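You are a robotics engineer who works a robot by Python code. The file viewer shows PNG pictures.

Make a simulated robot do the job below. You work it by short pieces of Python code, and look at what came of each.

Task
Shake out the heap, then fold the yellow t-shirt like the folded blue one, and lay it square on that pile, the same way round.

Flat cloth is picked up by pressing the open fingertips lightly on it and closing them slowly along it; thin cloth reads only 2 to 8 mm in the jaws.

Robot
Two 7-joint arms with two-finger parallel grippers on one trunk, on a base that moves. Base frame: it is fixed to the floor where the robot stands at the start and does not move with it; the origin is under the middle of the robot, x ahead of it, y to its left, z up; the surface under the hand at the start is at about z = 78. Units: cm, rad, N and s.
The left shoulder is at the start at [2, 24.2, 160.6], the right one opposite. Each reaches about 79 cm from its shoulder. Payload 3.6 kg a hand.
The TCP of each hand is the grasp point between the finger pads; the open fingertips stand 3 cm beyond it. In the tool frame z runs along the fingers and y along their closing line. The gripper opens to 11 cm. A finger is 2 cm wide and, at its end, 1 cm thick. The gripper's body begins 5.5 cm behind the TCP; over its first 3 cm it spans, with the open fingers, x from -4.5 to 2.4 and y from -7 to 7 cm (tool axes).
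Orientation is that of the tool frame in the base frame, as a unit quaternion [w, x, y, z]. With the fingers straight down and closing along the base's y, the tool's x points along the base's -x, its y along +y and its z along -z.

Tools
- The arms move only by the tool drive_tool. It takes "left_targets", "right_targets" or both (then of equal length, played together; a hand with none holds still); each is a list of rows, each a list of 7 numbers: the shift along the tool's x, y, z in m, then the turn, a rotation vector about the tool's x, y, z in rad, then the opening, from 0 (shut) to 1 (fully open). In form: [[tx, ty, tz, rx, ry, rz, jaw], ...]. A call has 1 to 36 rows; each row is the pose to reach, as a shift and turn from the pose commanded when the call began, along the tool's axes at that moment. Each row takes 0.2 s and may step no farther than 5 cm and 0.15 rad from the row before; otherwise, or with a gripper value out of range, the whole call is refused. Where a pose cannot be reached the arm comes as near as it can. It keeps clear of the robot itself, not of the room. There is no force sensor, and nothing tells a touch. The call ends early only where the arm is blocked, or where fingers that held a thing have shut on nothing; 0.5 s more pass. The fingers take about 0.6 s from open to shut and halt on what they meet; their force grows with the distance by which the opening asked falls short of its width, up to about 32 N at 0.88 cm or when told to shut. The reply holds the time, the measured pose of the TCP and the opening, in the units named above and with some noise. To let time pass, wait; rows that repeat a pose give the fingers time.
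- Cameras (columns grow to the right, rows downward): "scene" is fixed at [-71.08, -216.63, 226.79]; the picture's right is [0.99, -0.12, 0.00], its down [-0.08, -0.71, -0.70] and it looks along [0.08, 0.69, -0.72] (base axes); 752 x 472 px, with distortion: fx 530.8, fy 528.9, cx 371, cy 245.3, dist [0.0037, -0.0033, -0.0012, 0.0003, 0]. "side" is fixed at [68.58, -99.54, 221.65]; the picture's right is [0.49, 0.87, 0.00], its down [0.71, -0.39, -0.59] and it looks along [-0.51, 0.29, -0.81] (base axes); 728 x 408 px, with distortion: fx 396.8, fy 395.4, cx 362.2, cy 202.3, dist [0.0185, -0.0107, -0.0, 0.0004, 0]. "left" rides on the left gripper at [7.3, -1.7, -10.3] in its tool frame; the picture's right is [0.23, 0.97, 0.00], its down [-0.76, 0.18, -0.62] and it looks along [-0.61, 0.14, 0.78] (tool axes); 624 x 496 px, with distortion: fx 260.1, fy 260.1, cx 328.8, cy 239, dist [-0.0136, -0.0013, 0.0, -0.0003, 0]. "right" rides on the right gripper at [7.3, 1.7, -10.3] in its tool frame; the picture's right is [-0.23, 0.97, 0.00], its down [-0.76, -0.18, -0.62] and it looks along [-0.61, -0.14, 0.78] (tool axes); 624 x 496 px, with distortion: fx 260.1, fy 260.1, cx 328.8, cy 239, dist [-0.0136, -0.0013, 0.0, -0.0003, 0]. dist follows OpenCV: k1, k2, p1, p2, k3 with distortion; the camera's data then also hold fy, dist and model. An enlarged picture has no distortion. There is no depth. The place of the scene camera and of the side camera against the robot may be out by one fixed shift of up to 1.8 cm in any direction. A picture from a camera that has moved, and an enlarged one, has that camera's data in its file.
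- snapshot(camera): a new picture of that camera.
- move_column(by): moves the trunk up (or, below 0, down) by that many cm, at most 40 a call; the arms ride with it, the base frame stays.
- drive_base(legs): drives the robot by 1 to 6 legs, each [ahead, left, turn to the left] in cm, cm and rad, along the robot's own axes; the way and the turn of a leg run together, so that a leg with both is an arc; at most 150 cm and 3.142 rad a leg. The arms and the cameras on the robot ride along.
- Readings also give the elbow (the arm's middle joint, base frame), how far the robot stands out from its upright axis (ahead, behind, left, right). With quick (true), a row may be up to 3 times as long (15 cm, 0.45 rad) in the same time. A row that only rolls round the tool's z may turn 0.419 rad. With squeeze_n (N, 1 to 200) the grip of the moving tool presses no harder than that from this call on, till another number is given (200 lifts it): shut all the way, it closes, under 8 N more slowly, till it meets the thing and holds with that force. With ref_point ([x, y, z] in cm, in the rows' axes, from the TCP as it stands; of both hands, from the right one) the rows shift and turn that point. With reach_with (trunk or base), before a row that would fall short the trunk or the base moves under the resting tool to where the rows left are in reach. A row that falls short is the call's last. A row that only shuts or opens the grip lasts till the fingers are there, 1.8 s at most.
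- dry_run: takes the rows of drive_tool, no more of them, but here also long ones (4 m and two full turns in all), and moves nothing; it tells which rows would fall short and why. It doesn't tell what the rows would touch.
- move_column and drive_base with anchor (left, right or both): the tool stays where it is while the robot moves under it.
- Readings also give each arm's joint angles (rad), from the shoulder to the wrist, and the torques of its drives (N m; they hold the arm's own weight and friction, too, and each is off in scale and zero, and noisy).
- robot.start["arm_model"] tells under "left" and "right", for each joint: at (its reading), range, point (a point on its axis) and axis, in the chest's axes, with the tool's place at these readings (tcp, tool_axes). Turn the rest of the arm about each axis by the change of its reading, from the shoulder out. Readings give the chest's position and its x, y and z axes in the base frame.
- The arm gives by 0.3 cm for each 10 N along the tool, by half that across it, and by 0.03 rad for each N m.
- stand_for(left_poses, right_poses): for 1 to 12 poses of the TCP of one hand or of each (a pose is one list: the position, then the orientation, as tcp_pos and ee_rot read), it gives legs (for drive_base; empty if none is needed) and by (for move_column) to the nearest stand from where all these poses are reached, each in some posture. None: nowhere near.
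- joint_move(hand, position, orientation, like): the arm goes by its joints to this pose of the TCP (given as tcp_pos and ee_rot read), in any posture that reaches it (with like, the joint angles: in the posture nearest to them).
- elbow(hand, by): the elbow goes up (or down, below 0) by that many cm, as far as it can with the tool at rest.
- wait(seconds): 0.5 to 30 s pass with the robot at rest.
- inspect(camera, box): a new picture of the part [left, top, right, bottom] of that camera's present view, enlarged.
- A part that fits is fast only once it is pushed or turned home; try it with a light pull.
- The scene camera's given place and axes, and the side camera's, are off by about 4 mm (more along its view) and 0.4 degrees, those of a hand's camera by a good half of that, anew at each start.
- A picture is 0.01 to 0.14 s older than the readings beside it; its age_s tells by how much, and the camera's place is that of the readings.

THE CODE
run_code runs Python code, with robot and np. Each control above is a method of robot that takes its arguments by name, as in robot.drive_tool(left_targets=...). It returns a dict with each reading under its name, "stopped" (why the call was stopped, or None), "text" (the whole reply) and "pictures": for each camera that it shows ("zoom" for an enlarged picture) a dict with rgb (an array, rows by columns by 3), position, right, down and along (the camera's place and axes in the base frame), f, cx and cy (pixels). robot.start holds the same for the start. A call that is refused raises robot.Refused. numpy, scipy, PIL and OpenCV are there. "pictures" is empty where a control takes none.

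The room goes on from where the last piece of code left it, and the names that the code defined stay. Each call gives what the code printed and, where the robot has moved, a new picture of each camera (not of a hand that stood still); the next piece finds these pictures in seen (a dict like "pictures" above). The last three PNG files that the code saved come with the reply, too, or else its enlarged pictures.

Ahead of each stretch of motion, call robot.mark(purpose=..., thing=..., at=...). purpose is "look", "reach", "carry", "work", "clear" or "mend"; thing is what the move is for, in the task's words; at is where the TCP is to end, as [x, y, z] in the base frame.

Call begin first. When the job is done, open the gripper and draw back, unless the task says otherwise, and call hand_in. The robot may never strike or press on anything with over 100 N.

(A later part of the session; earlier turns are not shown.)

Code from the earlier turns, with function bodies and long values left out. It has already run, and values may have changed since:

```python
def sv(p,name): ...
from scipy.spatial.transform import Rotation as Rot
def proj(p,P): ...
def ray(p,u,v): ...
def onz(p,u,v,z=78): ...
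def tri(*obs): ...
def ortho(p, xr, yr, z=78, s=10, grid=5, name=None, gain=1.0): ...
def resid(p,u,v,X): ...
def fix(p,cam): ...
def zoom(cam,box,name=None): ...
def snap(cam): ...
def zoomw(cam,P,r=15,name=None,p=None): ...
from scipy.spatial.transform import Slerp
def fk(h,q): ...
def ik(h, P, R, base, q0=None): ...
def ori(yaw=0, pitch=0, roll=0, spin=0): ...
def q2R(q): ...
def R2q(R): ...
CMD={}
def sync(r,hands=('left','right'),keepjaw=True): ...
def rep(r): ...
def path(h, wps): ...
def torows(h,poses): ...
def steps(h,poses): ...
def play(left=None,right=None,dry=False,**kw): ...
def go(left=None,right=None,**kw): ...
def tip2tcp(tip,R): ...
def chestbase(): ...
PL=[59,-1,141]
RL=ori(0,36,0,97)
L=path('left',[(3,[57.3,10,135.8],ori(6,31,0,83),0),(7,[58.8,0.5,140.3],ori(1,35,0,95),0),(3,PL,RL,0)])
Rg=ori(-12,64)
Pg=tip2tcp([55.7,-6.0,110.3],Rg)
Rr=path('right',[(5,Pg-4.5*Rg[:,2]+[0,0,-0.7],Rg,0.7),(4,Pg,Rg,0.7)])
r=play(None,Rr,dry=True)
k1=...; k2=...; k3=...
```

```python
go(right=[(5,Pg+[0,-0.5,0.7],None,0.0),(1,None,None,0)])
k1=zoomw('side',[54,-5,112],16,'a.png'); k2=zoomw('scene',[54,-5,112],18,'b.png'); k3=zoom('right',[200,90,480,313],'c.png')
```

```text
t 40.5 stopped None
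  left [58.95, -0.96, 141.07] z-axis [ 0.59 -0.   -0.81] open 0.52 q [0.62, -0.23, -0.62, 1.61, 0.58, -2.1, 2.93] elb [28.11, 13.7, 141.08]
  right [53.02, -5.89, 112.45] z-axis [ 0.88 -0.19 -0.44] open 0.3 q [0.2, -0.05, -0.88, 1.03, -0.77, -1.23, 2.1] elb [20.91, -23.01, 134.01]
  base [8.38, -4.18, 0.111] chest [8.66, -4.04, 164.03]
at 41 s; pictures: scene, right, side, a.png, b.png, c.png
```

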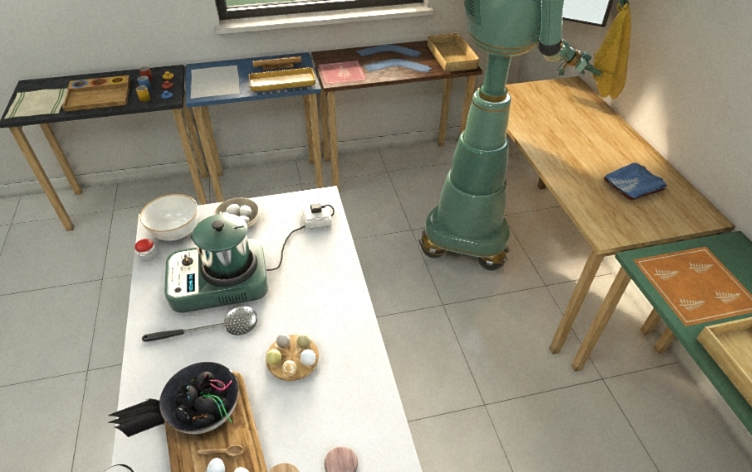

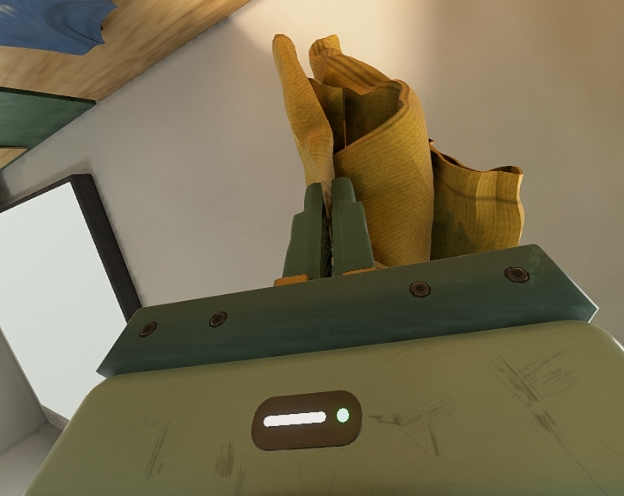

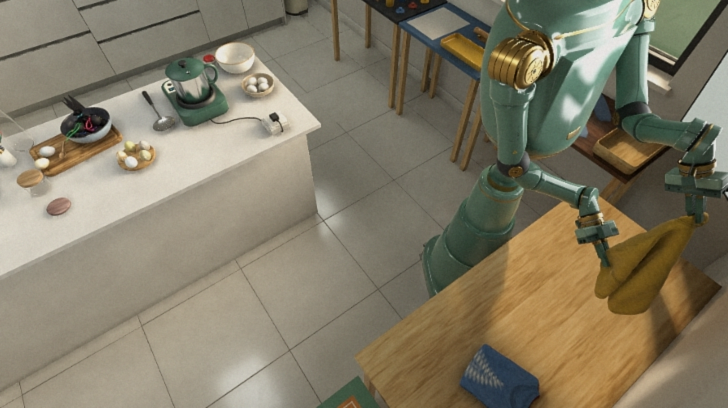

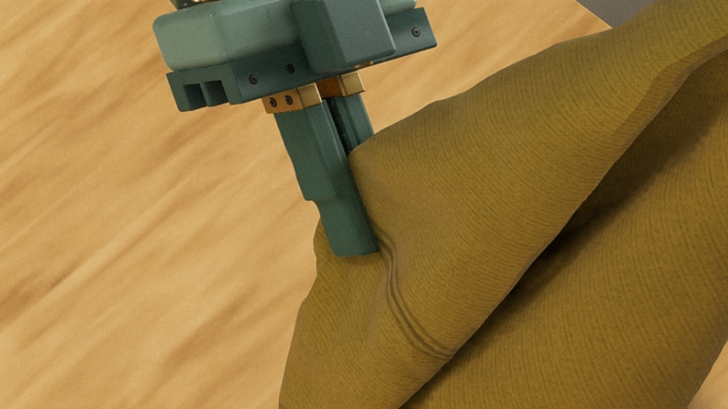

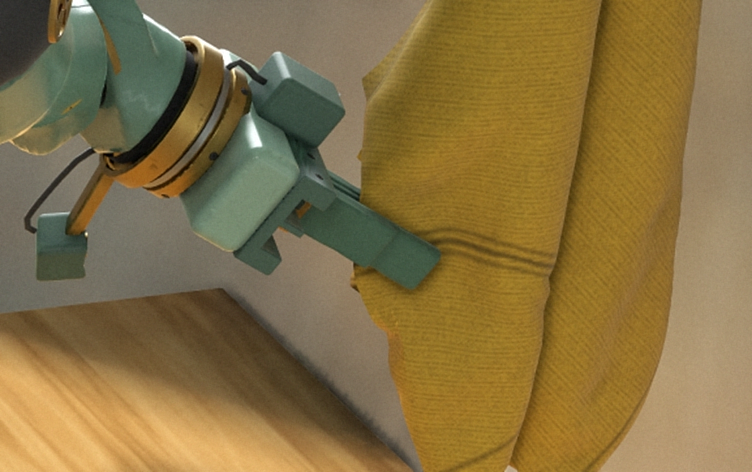

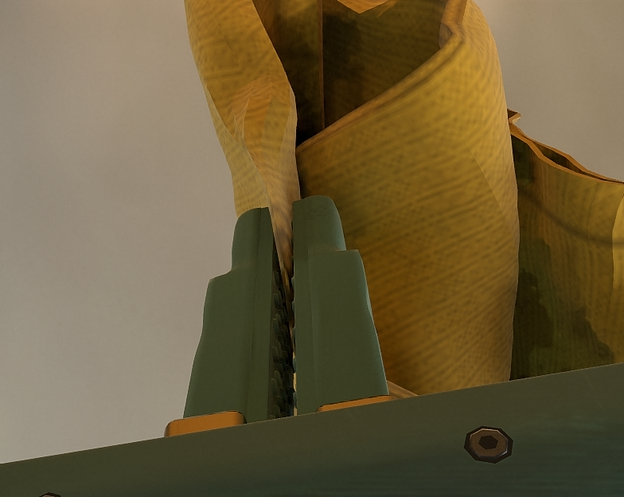

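```python
def tipof(h): return CMD[h][0]+3*CMD[h][1][:,2]
def ease(n): 
    t=np.arange(1,n+1)/n; return 0.5*t+0.5*(3*t*t-2*t**3)
def slerpR(a,b,s): return Slerp([0,1],Rot.from_matrix([a,b]))(s).as_matrix()
TH=0.117; ex=np.array([np.cos(TH),np.sin(TH),0]); ey=np.array([-np.sin(TH),np.cos(TH),0]); ez=np.array([0,0,1.])
a,b=tipof('left'),tipof('right'); c0=(a+b)/2; d0=a-b; l0=np.linalg.norm(d0); d0/=l0; print(l0)
c1=np.array([57,0.5,130.]); RL1=ori(6.7,26,0,90); RR1=ori(6.7,26,0,90)
L=[];Rr=[]
for s in ease(20):
    c=c0+(c1-c0)*s; d=d0*(1-s)+ey*s; d/=np.linalg.norm(d); l=l0+(28.3-l0)*s-2.5*np.sin(np.pi*s)
    RL=slerpR(CMD['left'][1],RL1,s); RR=slerpR(CMD['right'][1],RR1,s)
    L.append([tip2tcp(c+d*l/2,RL),RL,0]); Rr.append([tip2tcp(c-d*l/2,RR),RR,0])
robot.mark(purpose='work',thing='yellow t-shirt: spread and shake it out',at=Rr[-1][0].round(1).tolist())
r=play(L,Rr,dry=True)
if 'every row' in r['text']:
    play(L,Rr)
    k1=zoomw('side',[56,0,112],34,'a.png'); k2=zoomw('scene',[56,0,112],45,'b.png')
```

```text
28.56842818581205
{'left': (np.float64(1.35), 0.012), 'right': (np.float64(1.62), 0.119)} 20
every row is in reach
t 45.5 stopped None
  left [53.97, 14.4, 132.81] z-axis [ 0.44  0.05 -0.9 ] open 0.52 q [0.34, -0.06, -0.31, 1.84, 0.68, -2.18, 2.62] elb [20.99, 19.11, 135.7]
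  right [57.35, -13.8, 132.85] z-axis [ 0.43  0.06 -0.9 ] open 0.3 q [0.83, 0.59, -1.08, 1.86, 1.18, -1.83, 0.05] elb [36.02, -40.5, 146.59]
  base [8.38, -4.18, 0.111] chest [8.64, -4.06, 164.08]
at 46 s; pictures: scene, right, left, side, a.png, b.png
```

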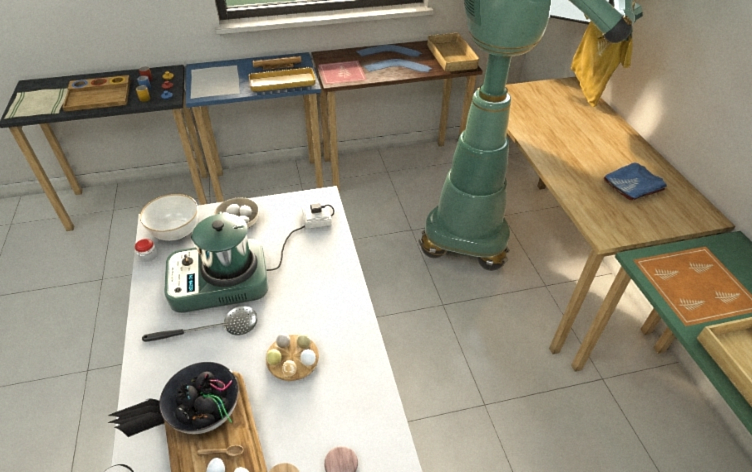

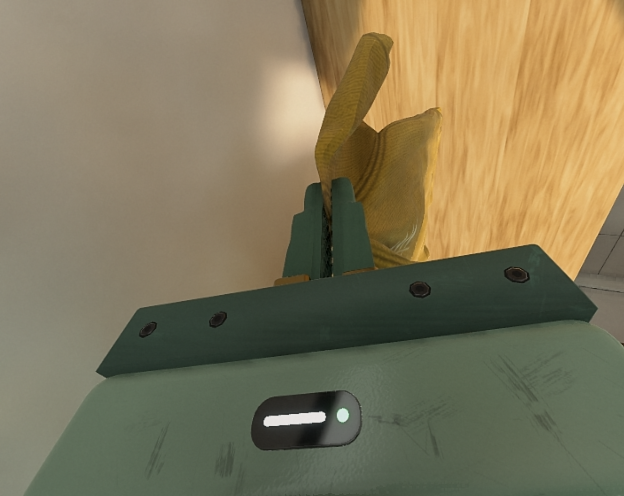

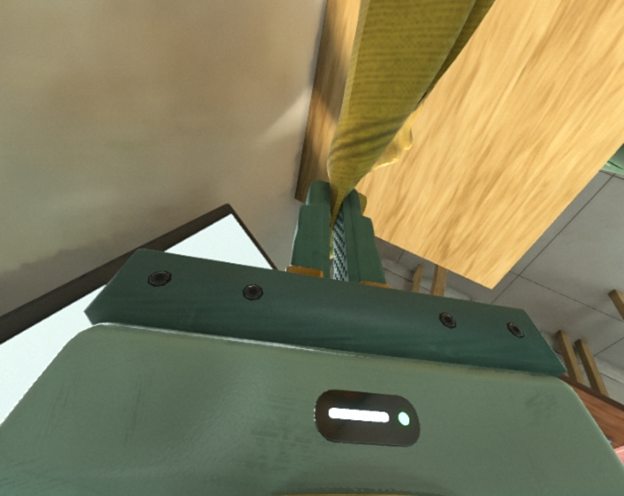

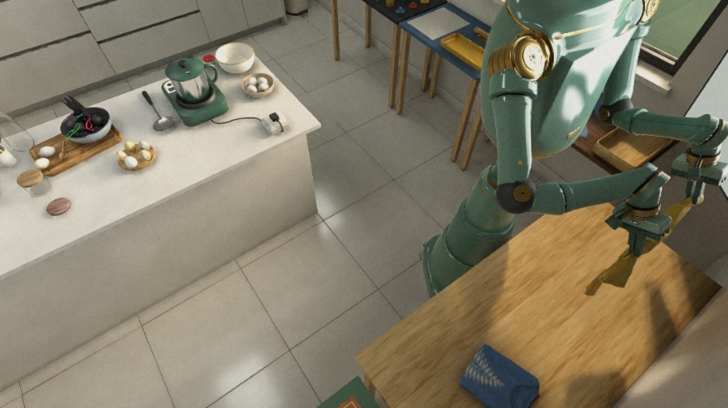

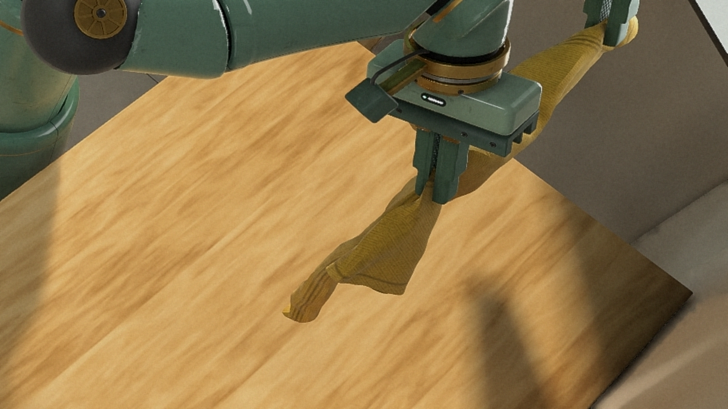

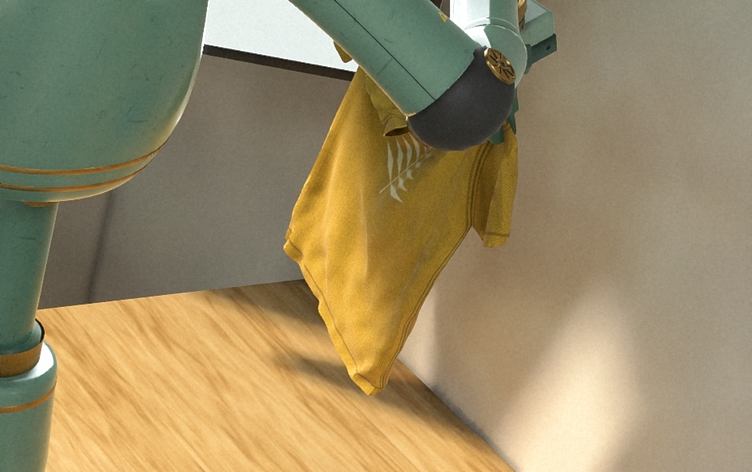

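```python
k2=zoom('scene',[565,10,645,110],'a.png'); k3=zoom('right',[290,20,500,290],'b.png'); k4=zoom('left',[280,0,560,230],'c.png')
print(tri((k1,291,313),(fix(k2,'scene'),0,0)))
```

```text
(array([ 39.1 ,  -8.63, 125.77]), [26.23, 26.23])
at 47 s; pictures: a.png, b.png, c.png
```

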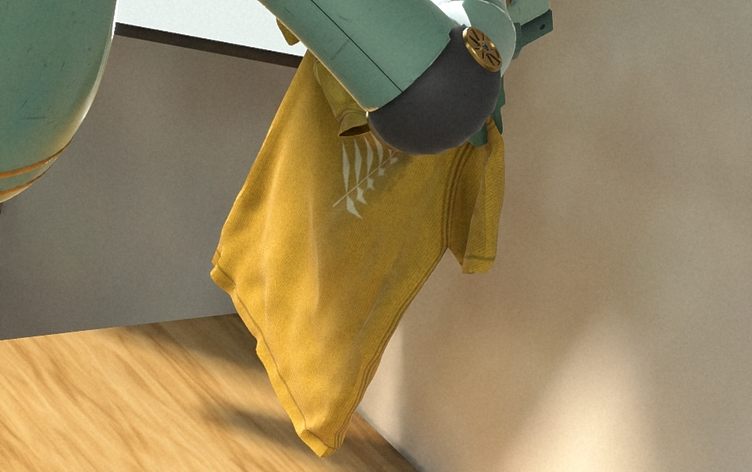

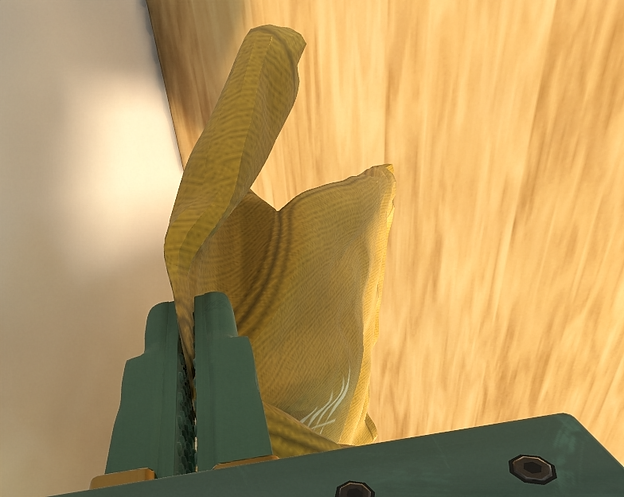

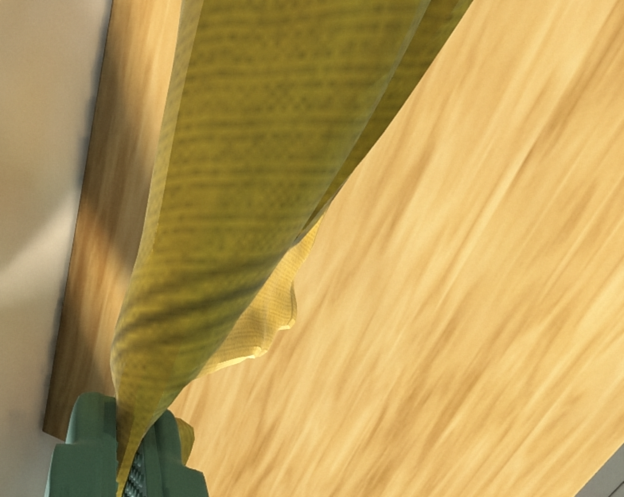

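```python
kk=zoom('side',[570,270,640,310]);
print('hem corner',tri((k1,291,313),(k2,322,455)))
def both(tc,w,RL,RR,j=0):
    tc=np.array(tc,float)
    return [tip2tcp(tc+ey*w/2,RL),RL,j],[tip2tcp(tc-ey*w/2,RR),RR,j]
seq=[(3,1,34),(-2,-9,22),(4,1,36),(-2,-9,22),(4,1,36),(-2,-9,22),(1,-3,28),(1,-3,28)]
L=[];Rr=[]
for dx,dz,pit in seq:
    R=ori(6.7,pit,0,90); a,b=both(c1+ex*dx+ez*dz,28.5,R,R); L.append(a);Rr.append(b)
r=play(L,Rr,dry=True)
if 'every row' in r['text']:
    play(L,Rr,quick=True)
    k1=zoomw('side',[56,0,112],34,'a.png'); k2=zoomw('scene',[56,0,112],36,'b.png')
```

```text
hem corner (array([57.48, -7.24, 94.91]), [0.12, 0.12])
{'left': (np.float64(11.03), 0.244), 'right': (np.float64(11.03), 0.244)} 8
every row is in reach
t 49.2 stopped None
  left [54.78, 14.61, 129.77] z-axis [ 0.47  0.06 -0.88] open 0.52 q [0.33, 0.03, -0.39, 1.77, 0.62, -1.97, 2.61] elb [20.5, 21.59, 135.51]
  right [58.17, -13.76, 129.73] z-axis [ 0.47  0.06 -0.88] open 0.3 q [0.78, 0.57, -1.11, 1.79, 1.04, -1.7, -0.01] elb [35.3, -40.09, 145.39]
  base [8.38, -4.18, 0.111] chest [8.56, -4.05, 164.07]
at 50 s; pictures: scene, right, left, side, a.png, b.png
```

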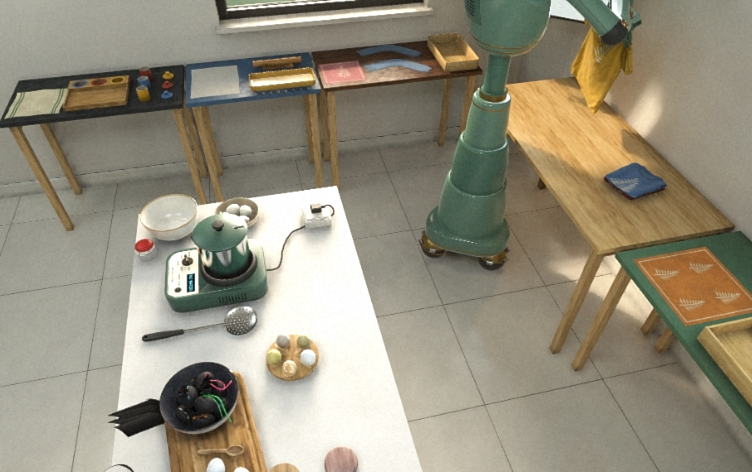

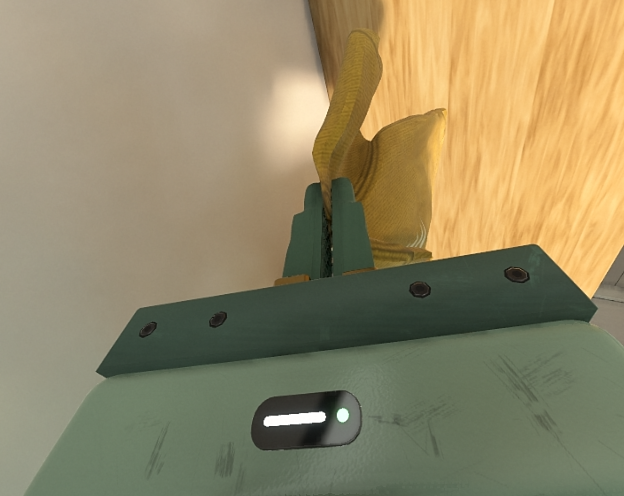

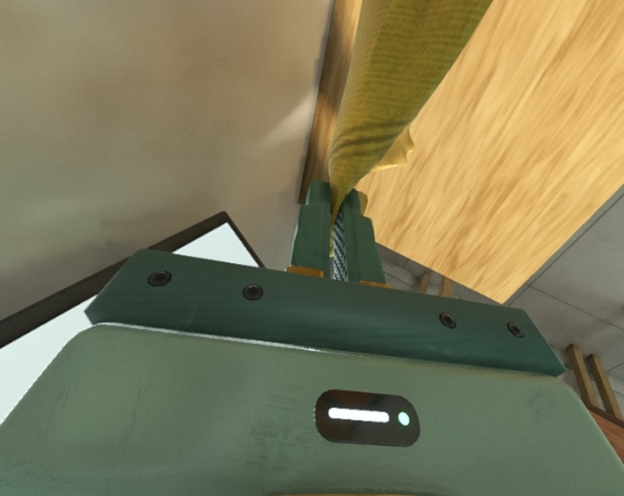

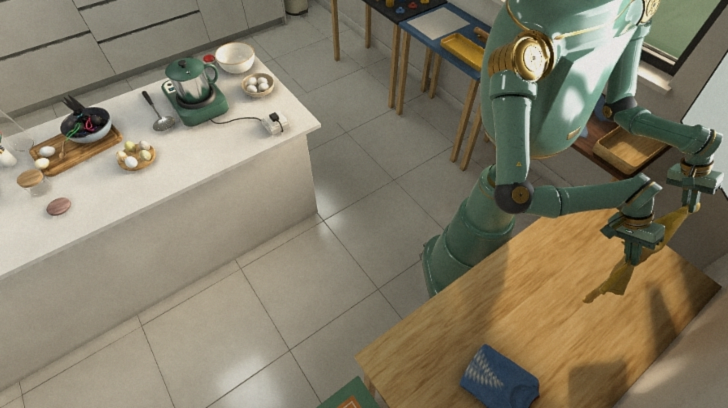

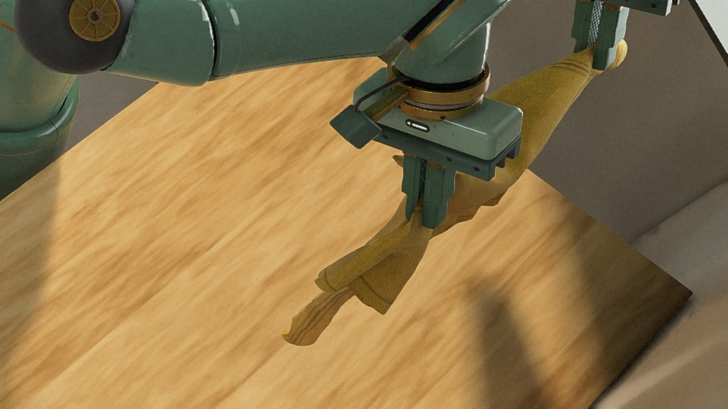

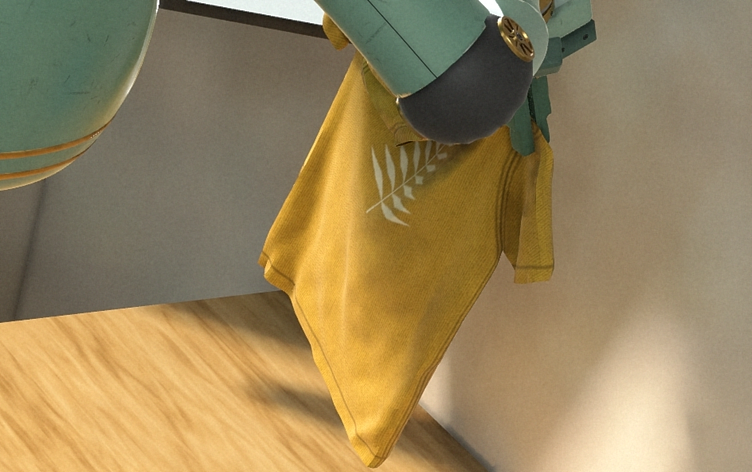

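```python
O=np.array([8.38,-4.18,0.])
def W(u,v,z): return O+ex*u+ey*v+ez*z
def UV(P):
    d=np.array(P,float)-O; return np.array([d@ex,d@ey,d[2]]).round(2)
def bothpath(wps,RLf=None,RRf=None,j=0):
    # wps: (n,u,v,z,width,pitch) of the finger tips' middle
    Lw=[];Rw=[]
    for n,u,v,z,w,pit in wps:
        R=ori(6.7,pit,0,90); a,b=both(W(u,v,z),w,R,R,j); Lw.append((n,*a)); Rw.append((n,*b))
    return path('left',Lw),path('right',Rw)
print(UV(tipof('left')),UV(tipof('right')))
robot.mark(purpose='work',thing='yellow t-shirt: lay it flat, face down',at=W(28,-17,81).round(1).tolist())
L,Rr=bothpath([(3,53,-1.5,127.5,28.5,30),(5,63.5,-3,128.5,28.5,36),(2,65.5,-3,128.5,28.5,37)])
r=play(L,Rr,dry=True)
if 'every row' in r['text']:
    play(L,Rr)
    r=robot.move_column(by=-14); rep(r); sync(r)
    L,Rr=bothpath([(3,63,-3,111.5,28.5,37),(14,38,-3,92.5,28.5,38),(5,31.5,-3,88.5,28.5,38)])
    r=play(L,Rr,dry=True)
    if 'every row' in r['text']:
        play(L,Rr)
        k1=zoomw('side',W(44,0,82),34,'a.png'); k2=zoomw('scene',W(44,0,82),34,'b.png')
```

```text
[ 49.83  13.22 127.  ] [ 49.83 -15.28 127.  ]
{'left': (np.float64(2.45), 0.021), 'right': (np.float64(2.45), 0.021)} 10
every row is in reach
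t 52.1 stopped None
  left [70.34, 14.52, 130.95] z-axis [ 0.59  0.07 -0.8 ] open 0.52 q [0.77, -0.01, -0.48, 1.06, 0.45, -1.4, 2.44] elb [31.32, 21.29, 143.49]
  right [73.64, -13.9, 130.95] z-axis [ 0.6   0.07 -0.8 ] open 0.3 q [0.97, 0.37, -1.08, 1.15, 0.88, -1.24, -0.45] elb [39.8, -33.5, 148.32]
  base [8.38, -4.18, 0.111] chest [8.67, -4.01, 164.09]
t 54.4 stopped None
  left [70.27, 14.47, 117.03] z-axis [ 0.6   0.07 -0.8 ] open 0.52 q [0.77, 0.0, -0.51, 1.08, 0.46, -1.4, 2.45] elb [31.41, 21.59, 129.41]
  right [73.7, -13.94, 117.09] z-axis [ 0.6   0.07 -0.8 ] open 0.3 q [0.88, 0.31, -0.88, 1.17, 0.79, -1.31, -0.54] elb [38.9, -32.41, 132.2]
  base [8.38, -4.18, 0.111] chest [8.86, -3.97, 150.14]
{'left': (np.float64(2.55), 0.001), 'right': (np.float64(2.54), 0.002)} 22
every row is in reach
t 59.4 stopped None
  left [36.58, 10.5, 90.75] z-axis [ 0.61  0.07 -0.79] open 0.52 q [-0.29, 0.03, -0.47, 1.45, -0.44, -0.75, 2.6] elb [1.39, 19.0, 119.52]
  right [39.7, -17.93, 90.83] z-axis [ 0.6   0.07 -0.79] open 0.3 q [-0.01, 0.51, -1.04, 1.53, -0.22, -0.98, 0.1] elb [16.19, -40.51, 121.6]
  base [8.38, -4.18, 0.111] chest [8.87, -3.99, 150.09]
at 60 s; pictures: scene, right, left, side, a.png, b.png
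```

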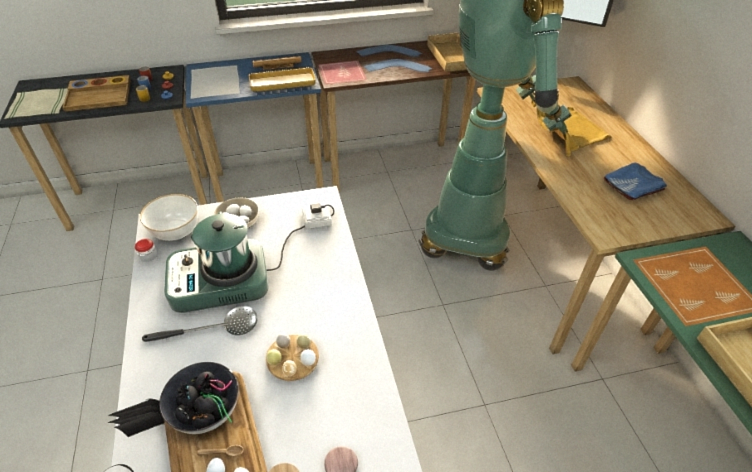

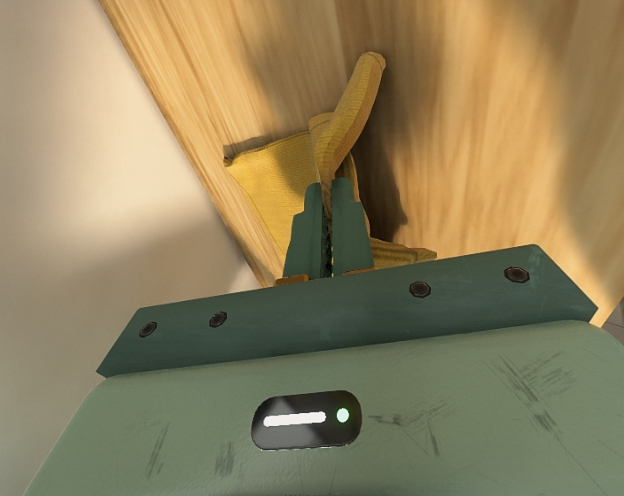

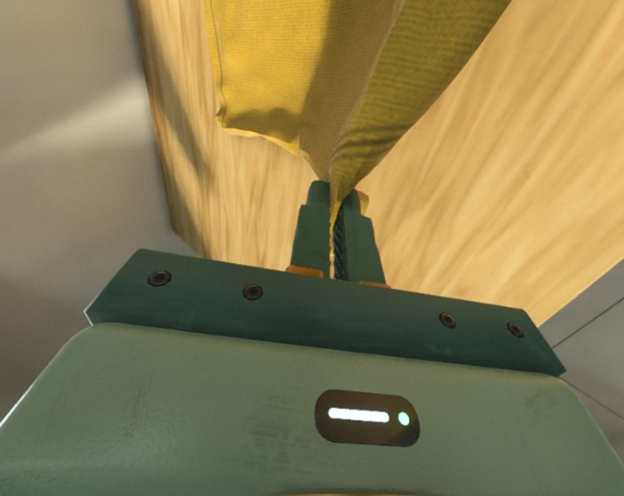

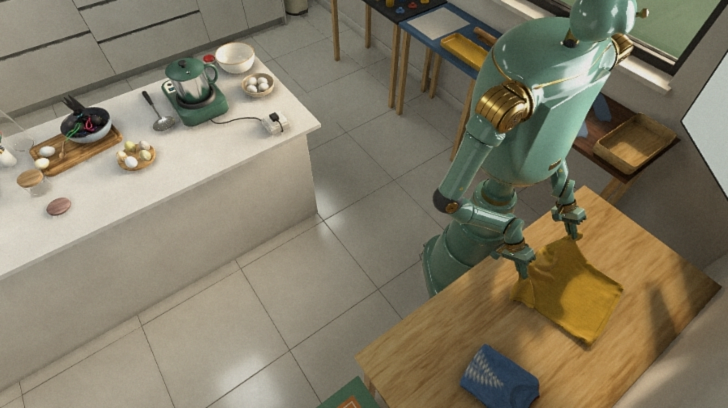

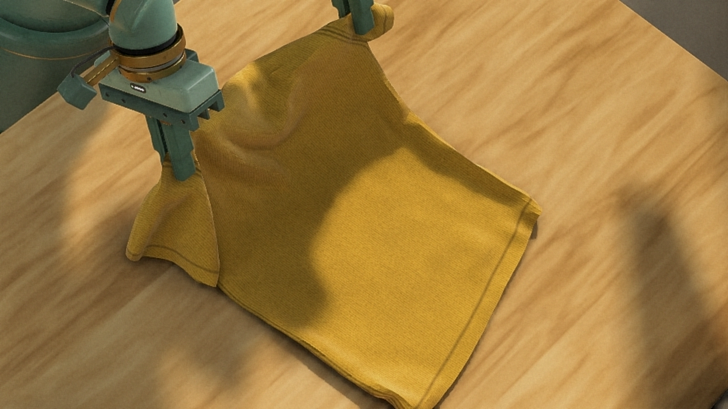

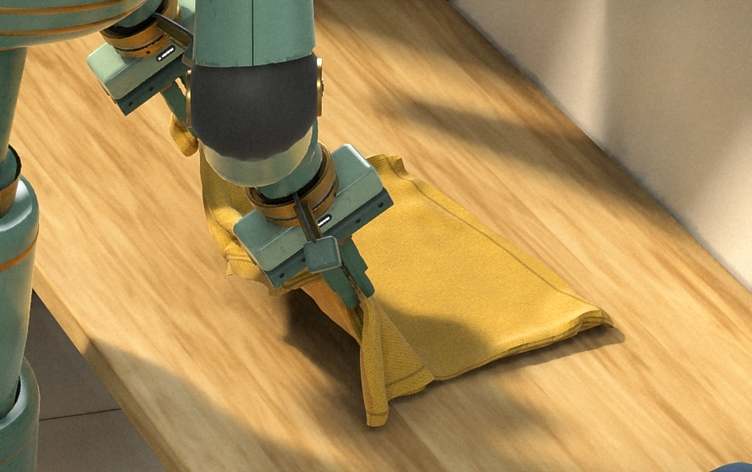

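```python
k1=zoomw('side',W(31,-5,84),20,'a.png'); k2=zoomw('scene',W(31,-5,84),20,'b.png'); k3=zoom('right',[280,30,480,290],'c.png')
```

```text
at 60 s; pictures: a.png, b.png, c.png
```

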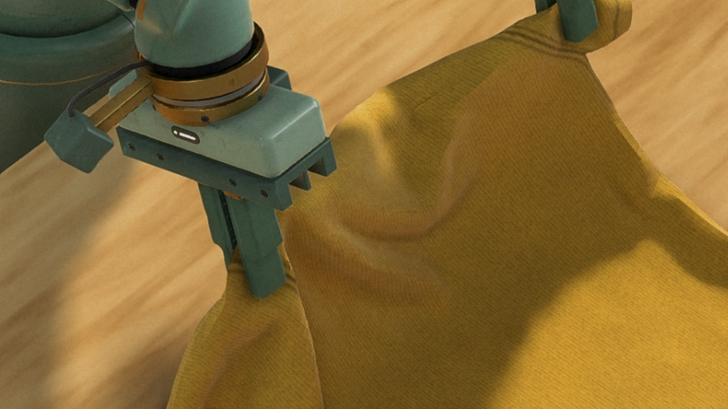

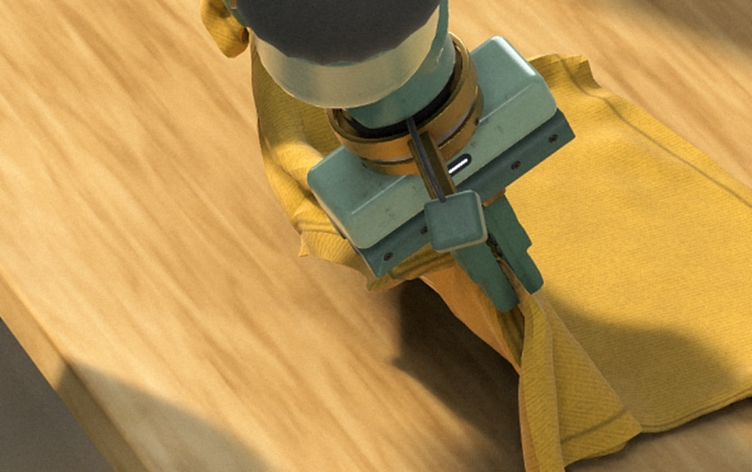

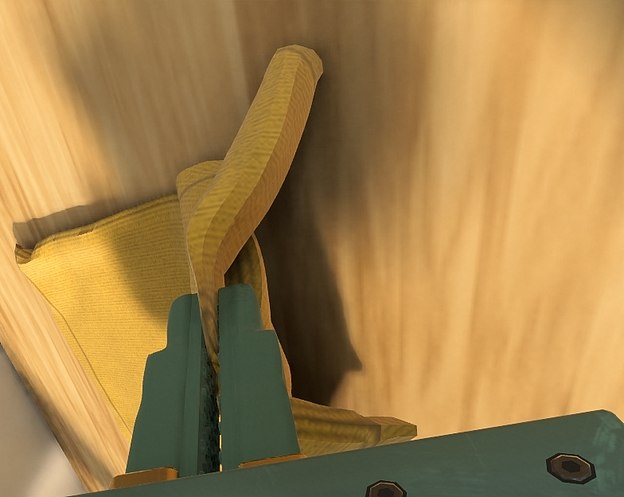

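```python
for nm,o in [('neckR',((k2,368,290),(k3,416,430))),('neckL',((k2,299,255),(k3,416,430)))]:
    X,e=tri(*o); print(nm,UV(X),e)
k4=zoomw('scene',W(44,0,82),34); k5=zoomw('side',W(44,0,82),34)
X,e=tri((k4,375,424),(k3,305,48),(k5,131,258)); print('cuff',UV(X),e)
X,e=tri((k4,611,323),(k3,17,250)); print('hemR',UV(X),e)
X,e=tri((k4,395,156),(k5,540,211)); print('hemL',UV(X),e)
for z in (80,82,84,86): print(z,UV(onz(k2,299,255,z)),UV(onz(k2,368,290,z)))
```

```text
neckR [ 25.79 -13.25  86.78] [0.13, 0.13]
neckL [26.35 -8.08 83.84] [1.89, 1.89]
cuff [ 33.25 -22.54  78.64] [0.28, 0.37, 0.35]
hemR [ 60.96 -13.36  78.67] [0.0, 0.0]
hemL [55.35 16.11 79.14] [0.1, 0.1]
80 [29.97 -0.14 80.  ] [32.06 -4.07 80.  ]
82 [28.15 -2.84 82.  ] [30.22 -6.72 82.  ]
84 [26.33 -5.55 84.  ] [28.37 -9.37 84.  ]
86 [24.51 -8.25 86.  ] [ 26.53 -12.02  86.  ]
at 60 s; pictures: 123_zoom.png, 125_zoom.png
```

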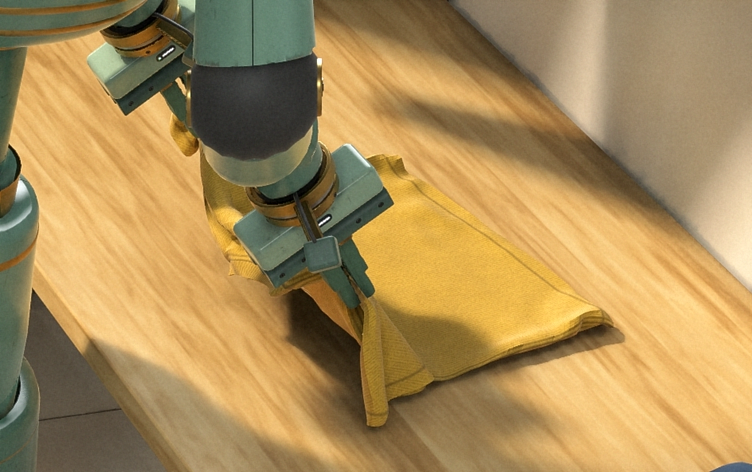

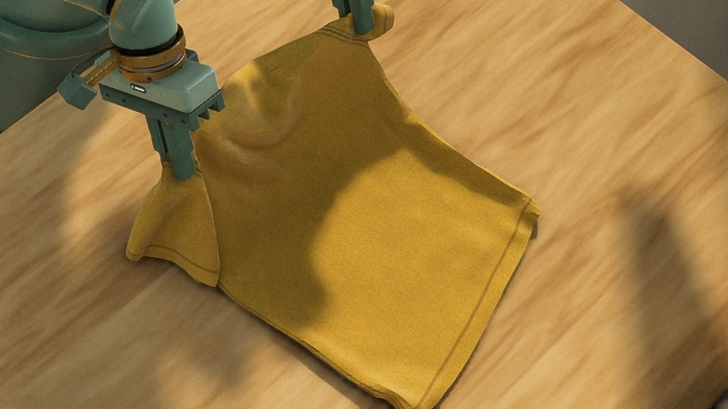

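```python
def rotT(R,ax,deg): return R@Rot.from_euler(ax,deg,degrees=True).as_matrix()
RL=ori(6.7,40,0,90); RR=rotT(ori(6.7,40,0,90),'y',14)
print(RR[:,2]@ey)
L=path('left',[(4,tip2tcp(W(30.6,12.9,84),RL),RL,0),(5,tip2tcp(W(29.2,14.0,80.0),RL),RL,0)])
Rr=path('right',[(4,tip2tcp(W(30.6,-15.4,84),RR),RR,0),(5,tip2tcp(W(29.6,-14.2,80.0),RR),RR,0)])
r=play(L,Rr,dry=True)
if 'every row' in r['text']:
    play(L,Rr)
    k1=zoomw('side',W(40,0,80),30,'a.png'); k2=zoomw('scene',W(40,0,80),30,'b.png')
```

```text
-0.24196115049784794
{'left': (np.float64(1.37), 0.009), 'right': (np.float64(1.53), 0.062)} 9
left hand would fall short: row 9 (row 9: the arm would meet the robot's body; short by 0.5 cm and 0.0 rad; another posture of the arm reaches the last pose; with reach_with the robot looks for a place from which the rows are in reach)
at 60 s; pictures: scene, side
```

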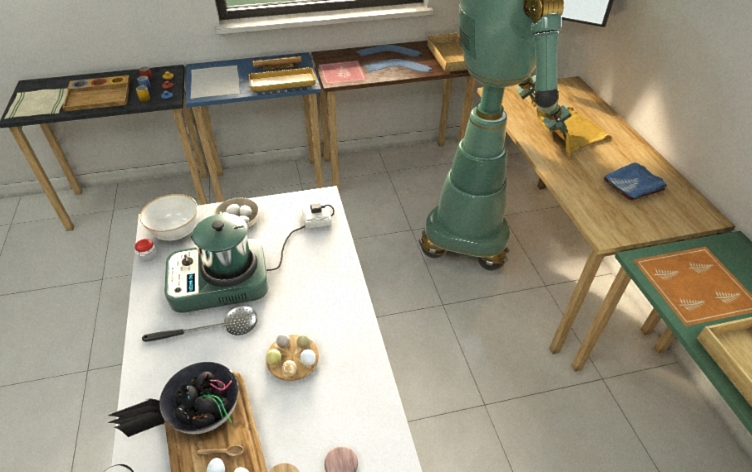

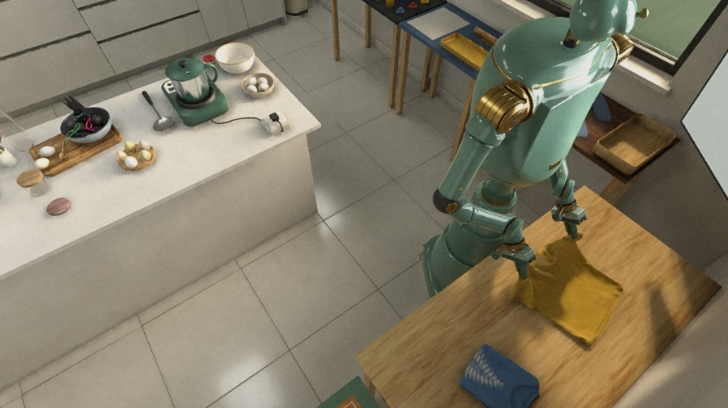

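```python
RL=ori(6.7,30,0,90); RR=rotT(ori(6.7,33,0,90),'y',12)
L=path('left',[(4,tip2tcp(W(30.6,12.9,84),RL),RL,0),(5,tip2tcp(W(29.2,14.0,80.0),RL),RL,0)])
Rr=path('right',[(4,tip2tcp(W(30.6,-15.4,84),RR),RR,0),(5,tip2tcp(W(29.6,-14.2,80.0),RR),RR,0)])
r=play(L,Rr,dry=True)
if 'every row' in r['text']:
    play(L,Rr)
    k1=zoomw('side',W(40,0,80),30,'a.png'); k2=zoomw('scene',W(40,0,80),30,'b.png')
```

```text
{'left': (np.float64(1.26), 0.035), 'right': (np.float64(1.44), 0.057)} 9
every row is in reach
t 62.7 stopped None
  left [34.26, 13.05, 82.54] z-axis [ 0.5   0.06 -0.87] open 0.52 q [-0.16, 0.04, -0.46, 1.08, -0.42, -0.58, 2.62] elb [5.3, 19.91, 118.93]
  right [37.62, -14.53, 82.52] z-axis [ 0.56 -0.14 -0.82] open 0.3 q [0.06, 0.14, -1.06, 0.96, -0.38, -1.02, 0.25] elb [16.99, -29.32, 119.0]
  base [8.39, -4.18, 0.111] chest [8.84, -3.98, 150.09]
at 63 s; pictures: scene, right, left, side, a.png, b.png
```

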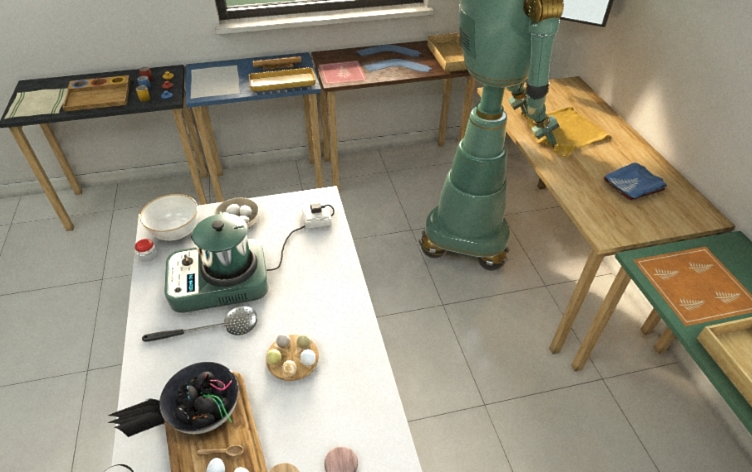

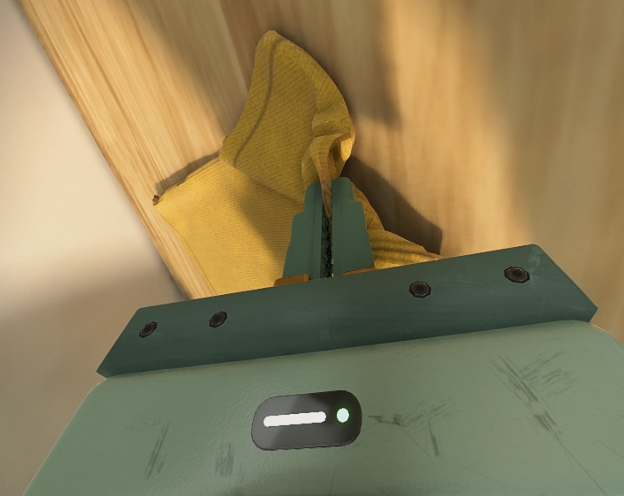

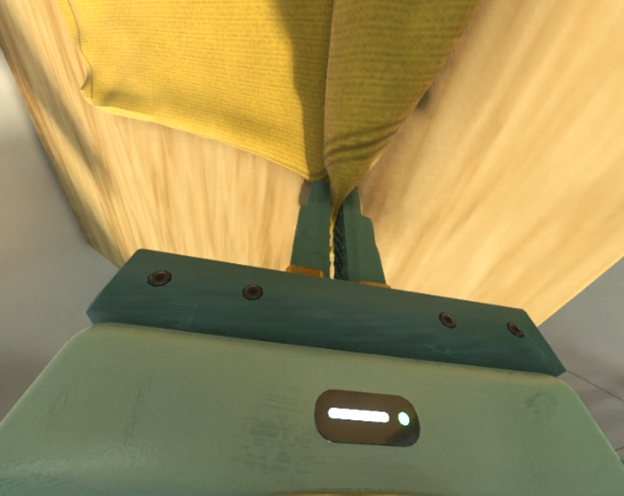

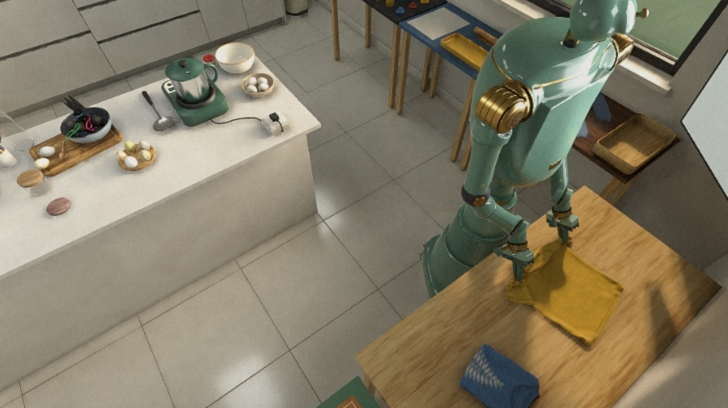

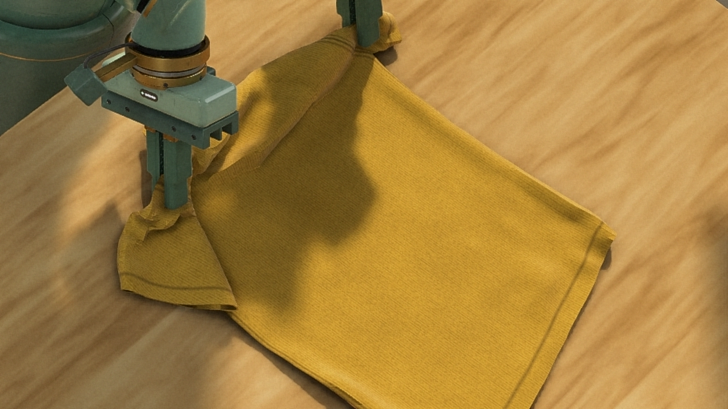

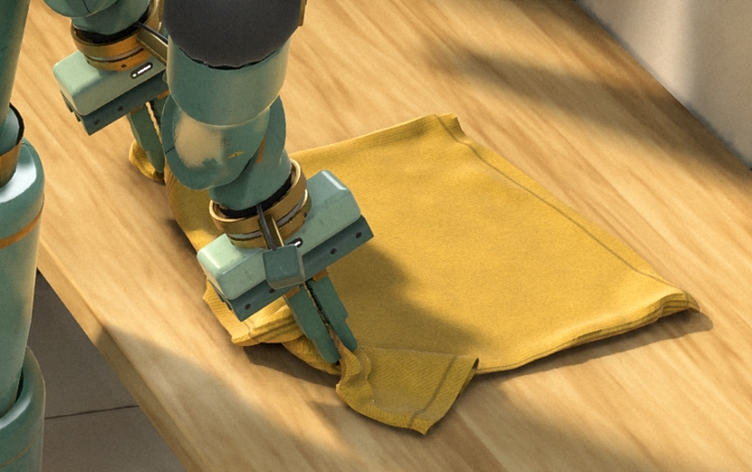

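```python
robot.mark(purpose='clear',thing='yellow t-shirt',at=W(33,-24,95).round(1).tolist())
pl,pr=CMD['left'][0].copy(),CMD['right'][0].copy()
L=path('left',[(2,pl+[0,0,0.2],None,0.28),(4,pl-1.5*ex+1.5*ey+6*ez,ori(6.7,24,0,90),0.35),(6,W(32,24,95),ori(6.7,15,0,60),0.45)])
Rr=path('right',[(2,pr+[0,0,0.2],None,0.25),(4,pr-2.5*ex-0.5*ey+6*ez,ori(6.7,26,0,90),0.3),(6,W(32,-23,95),ori(6.7,15,0,60),0.45)])
r=play(L,Rr,dry=True)
def orthoUV(p,ur,vr,z=78.5,s=14,name=None,gain=1.0,grid=5):
    q=dict(p); Rm=np.array([ex,ey,ez])
    q['position']=Rm@(np.array(p['position'])-O)
    for k in ('right','down','along'): q[k]=Rm@np.array(p[k])
    return ortho(q,ur,vr,z,s,grid,name,gain)
def look(uc=41,vc=0,r=33,z=78.5,s=14,ur=(14,70),vr=(-32,32)):
    global k1,k2
    k1=zoomw('side',W(uc,vc,79),r*1.15,'a.png'); k2=zoomw('scene',W(uc,vc,79),r,'b.png')
    orthoUV(k1,ur,vr,z,s,'c.png',1.3)
if 'every row' in r['text']:
    play(L,Rr); look()
```

```text
{'left': (np.float64(2.72), 0.091), 'right': (np.float64(3.09), 0.093)} 12
every row is in reach
t 70.5 stopped None
  left [37.36, 23.51, 94.99] z-axis [ 0.26  0.03 -0.97] open 5.03 q [-0.09, 0.45, -0.49, 1.69, 0.6, -1.37, 1.97] elb [6.31, 32.4, 121.21]
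  right [42.74, -23.43, 94.99] z-axis [ 0.25  0.03 -0.97] open 5.0 q [0.02, 0.57, -0.71, 1.69, 0.64, -1.34, 0.06] elb [17.91, -42.64, 122.8]
  base [8.38, -4.18, 0.111] chest [8.78, -4.02, 150.07]
at 71 s; pictures: scene, right, left, side, a.png, b.png, c.png
```

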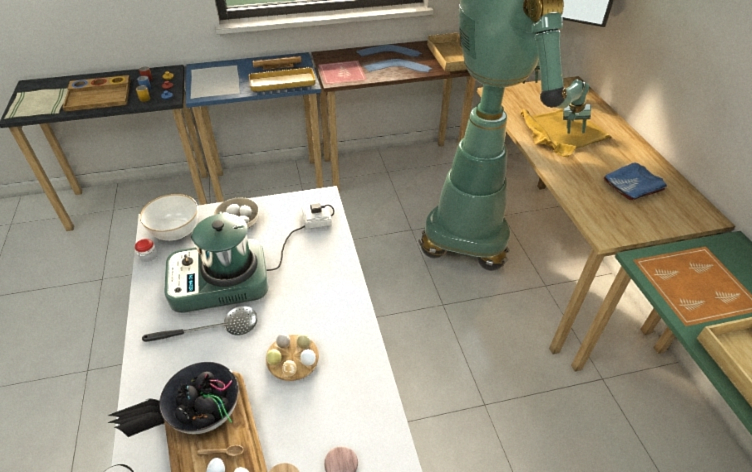

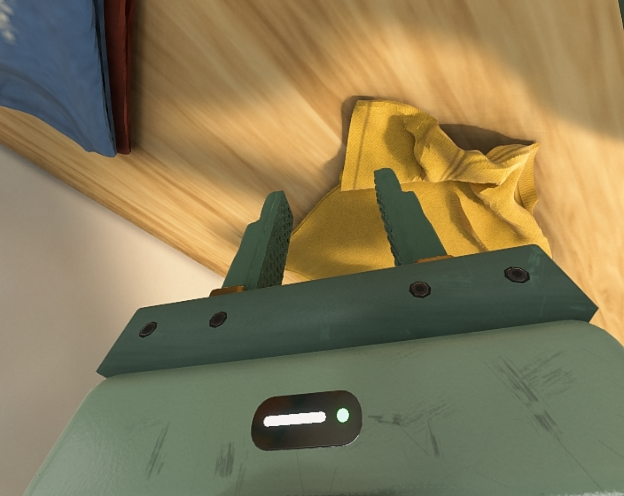

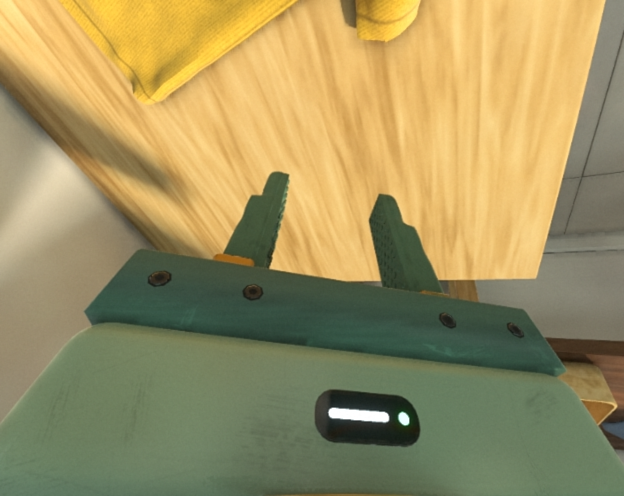

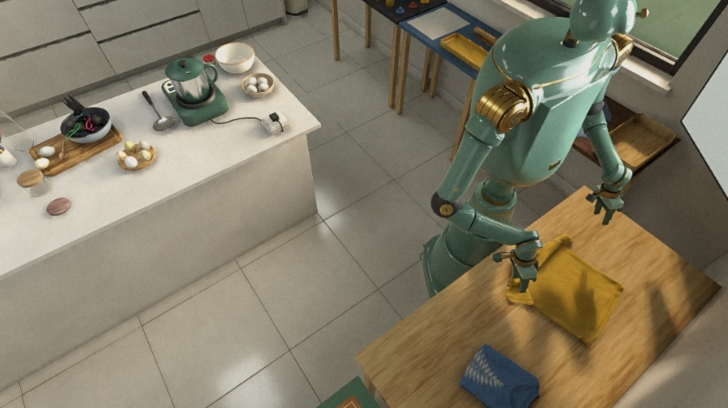

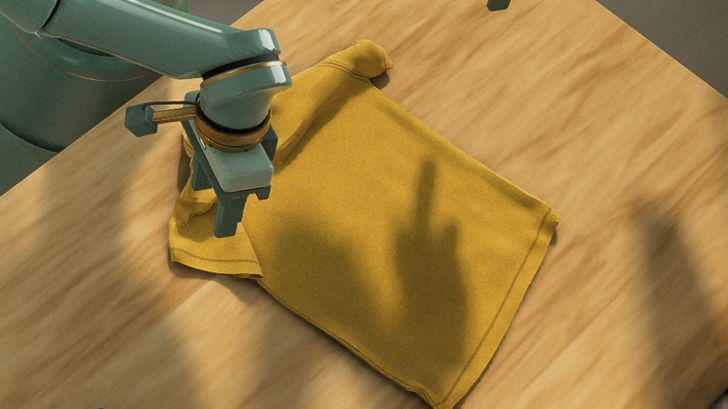

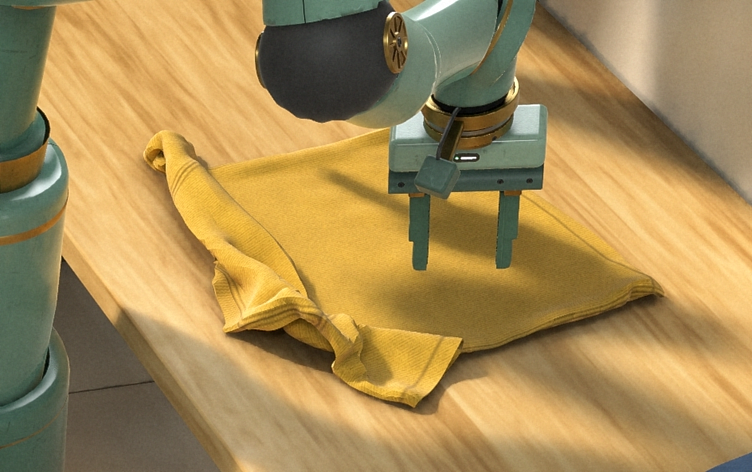

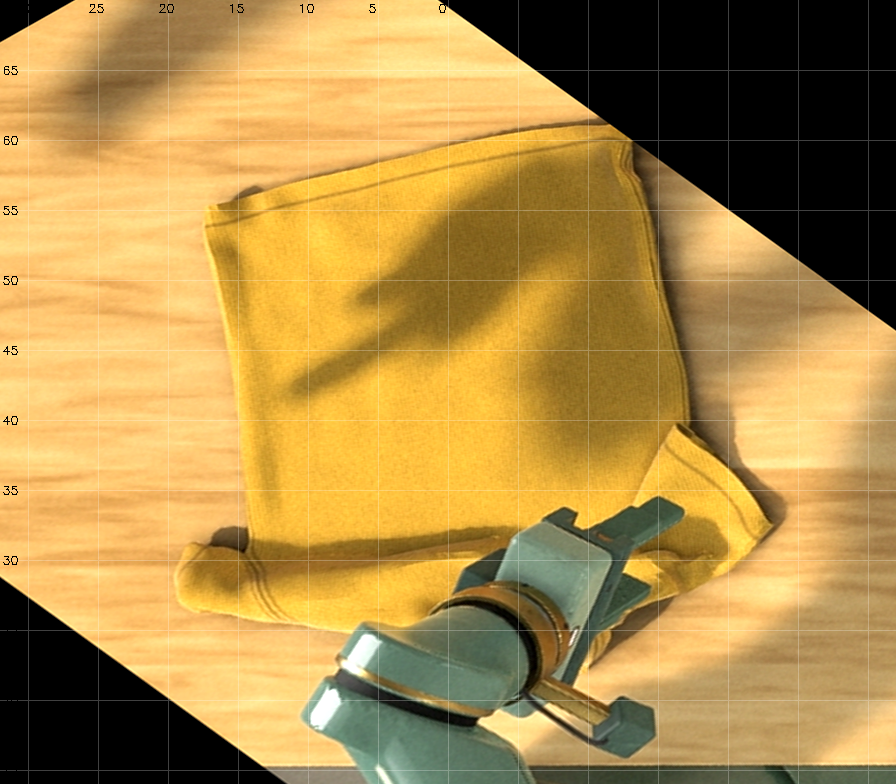

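```python
k3=zoom('right',[330,80,570,270],'a.png'); k4=zoomw('scene',W(58,-11,79),9,'b.png'); k5=zoomw('side',W(54,14,79),9,'c.png')
```

```text
at 71 s; pictures: a.png, b.png, c.png
```

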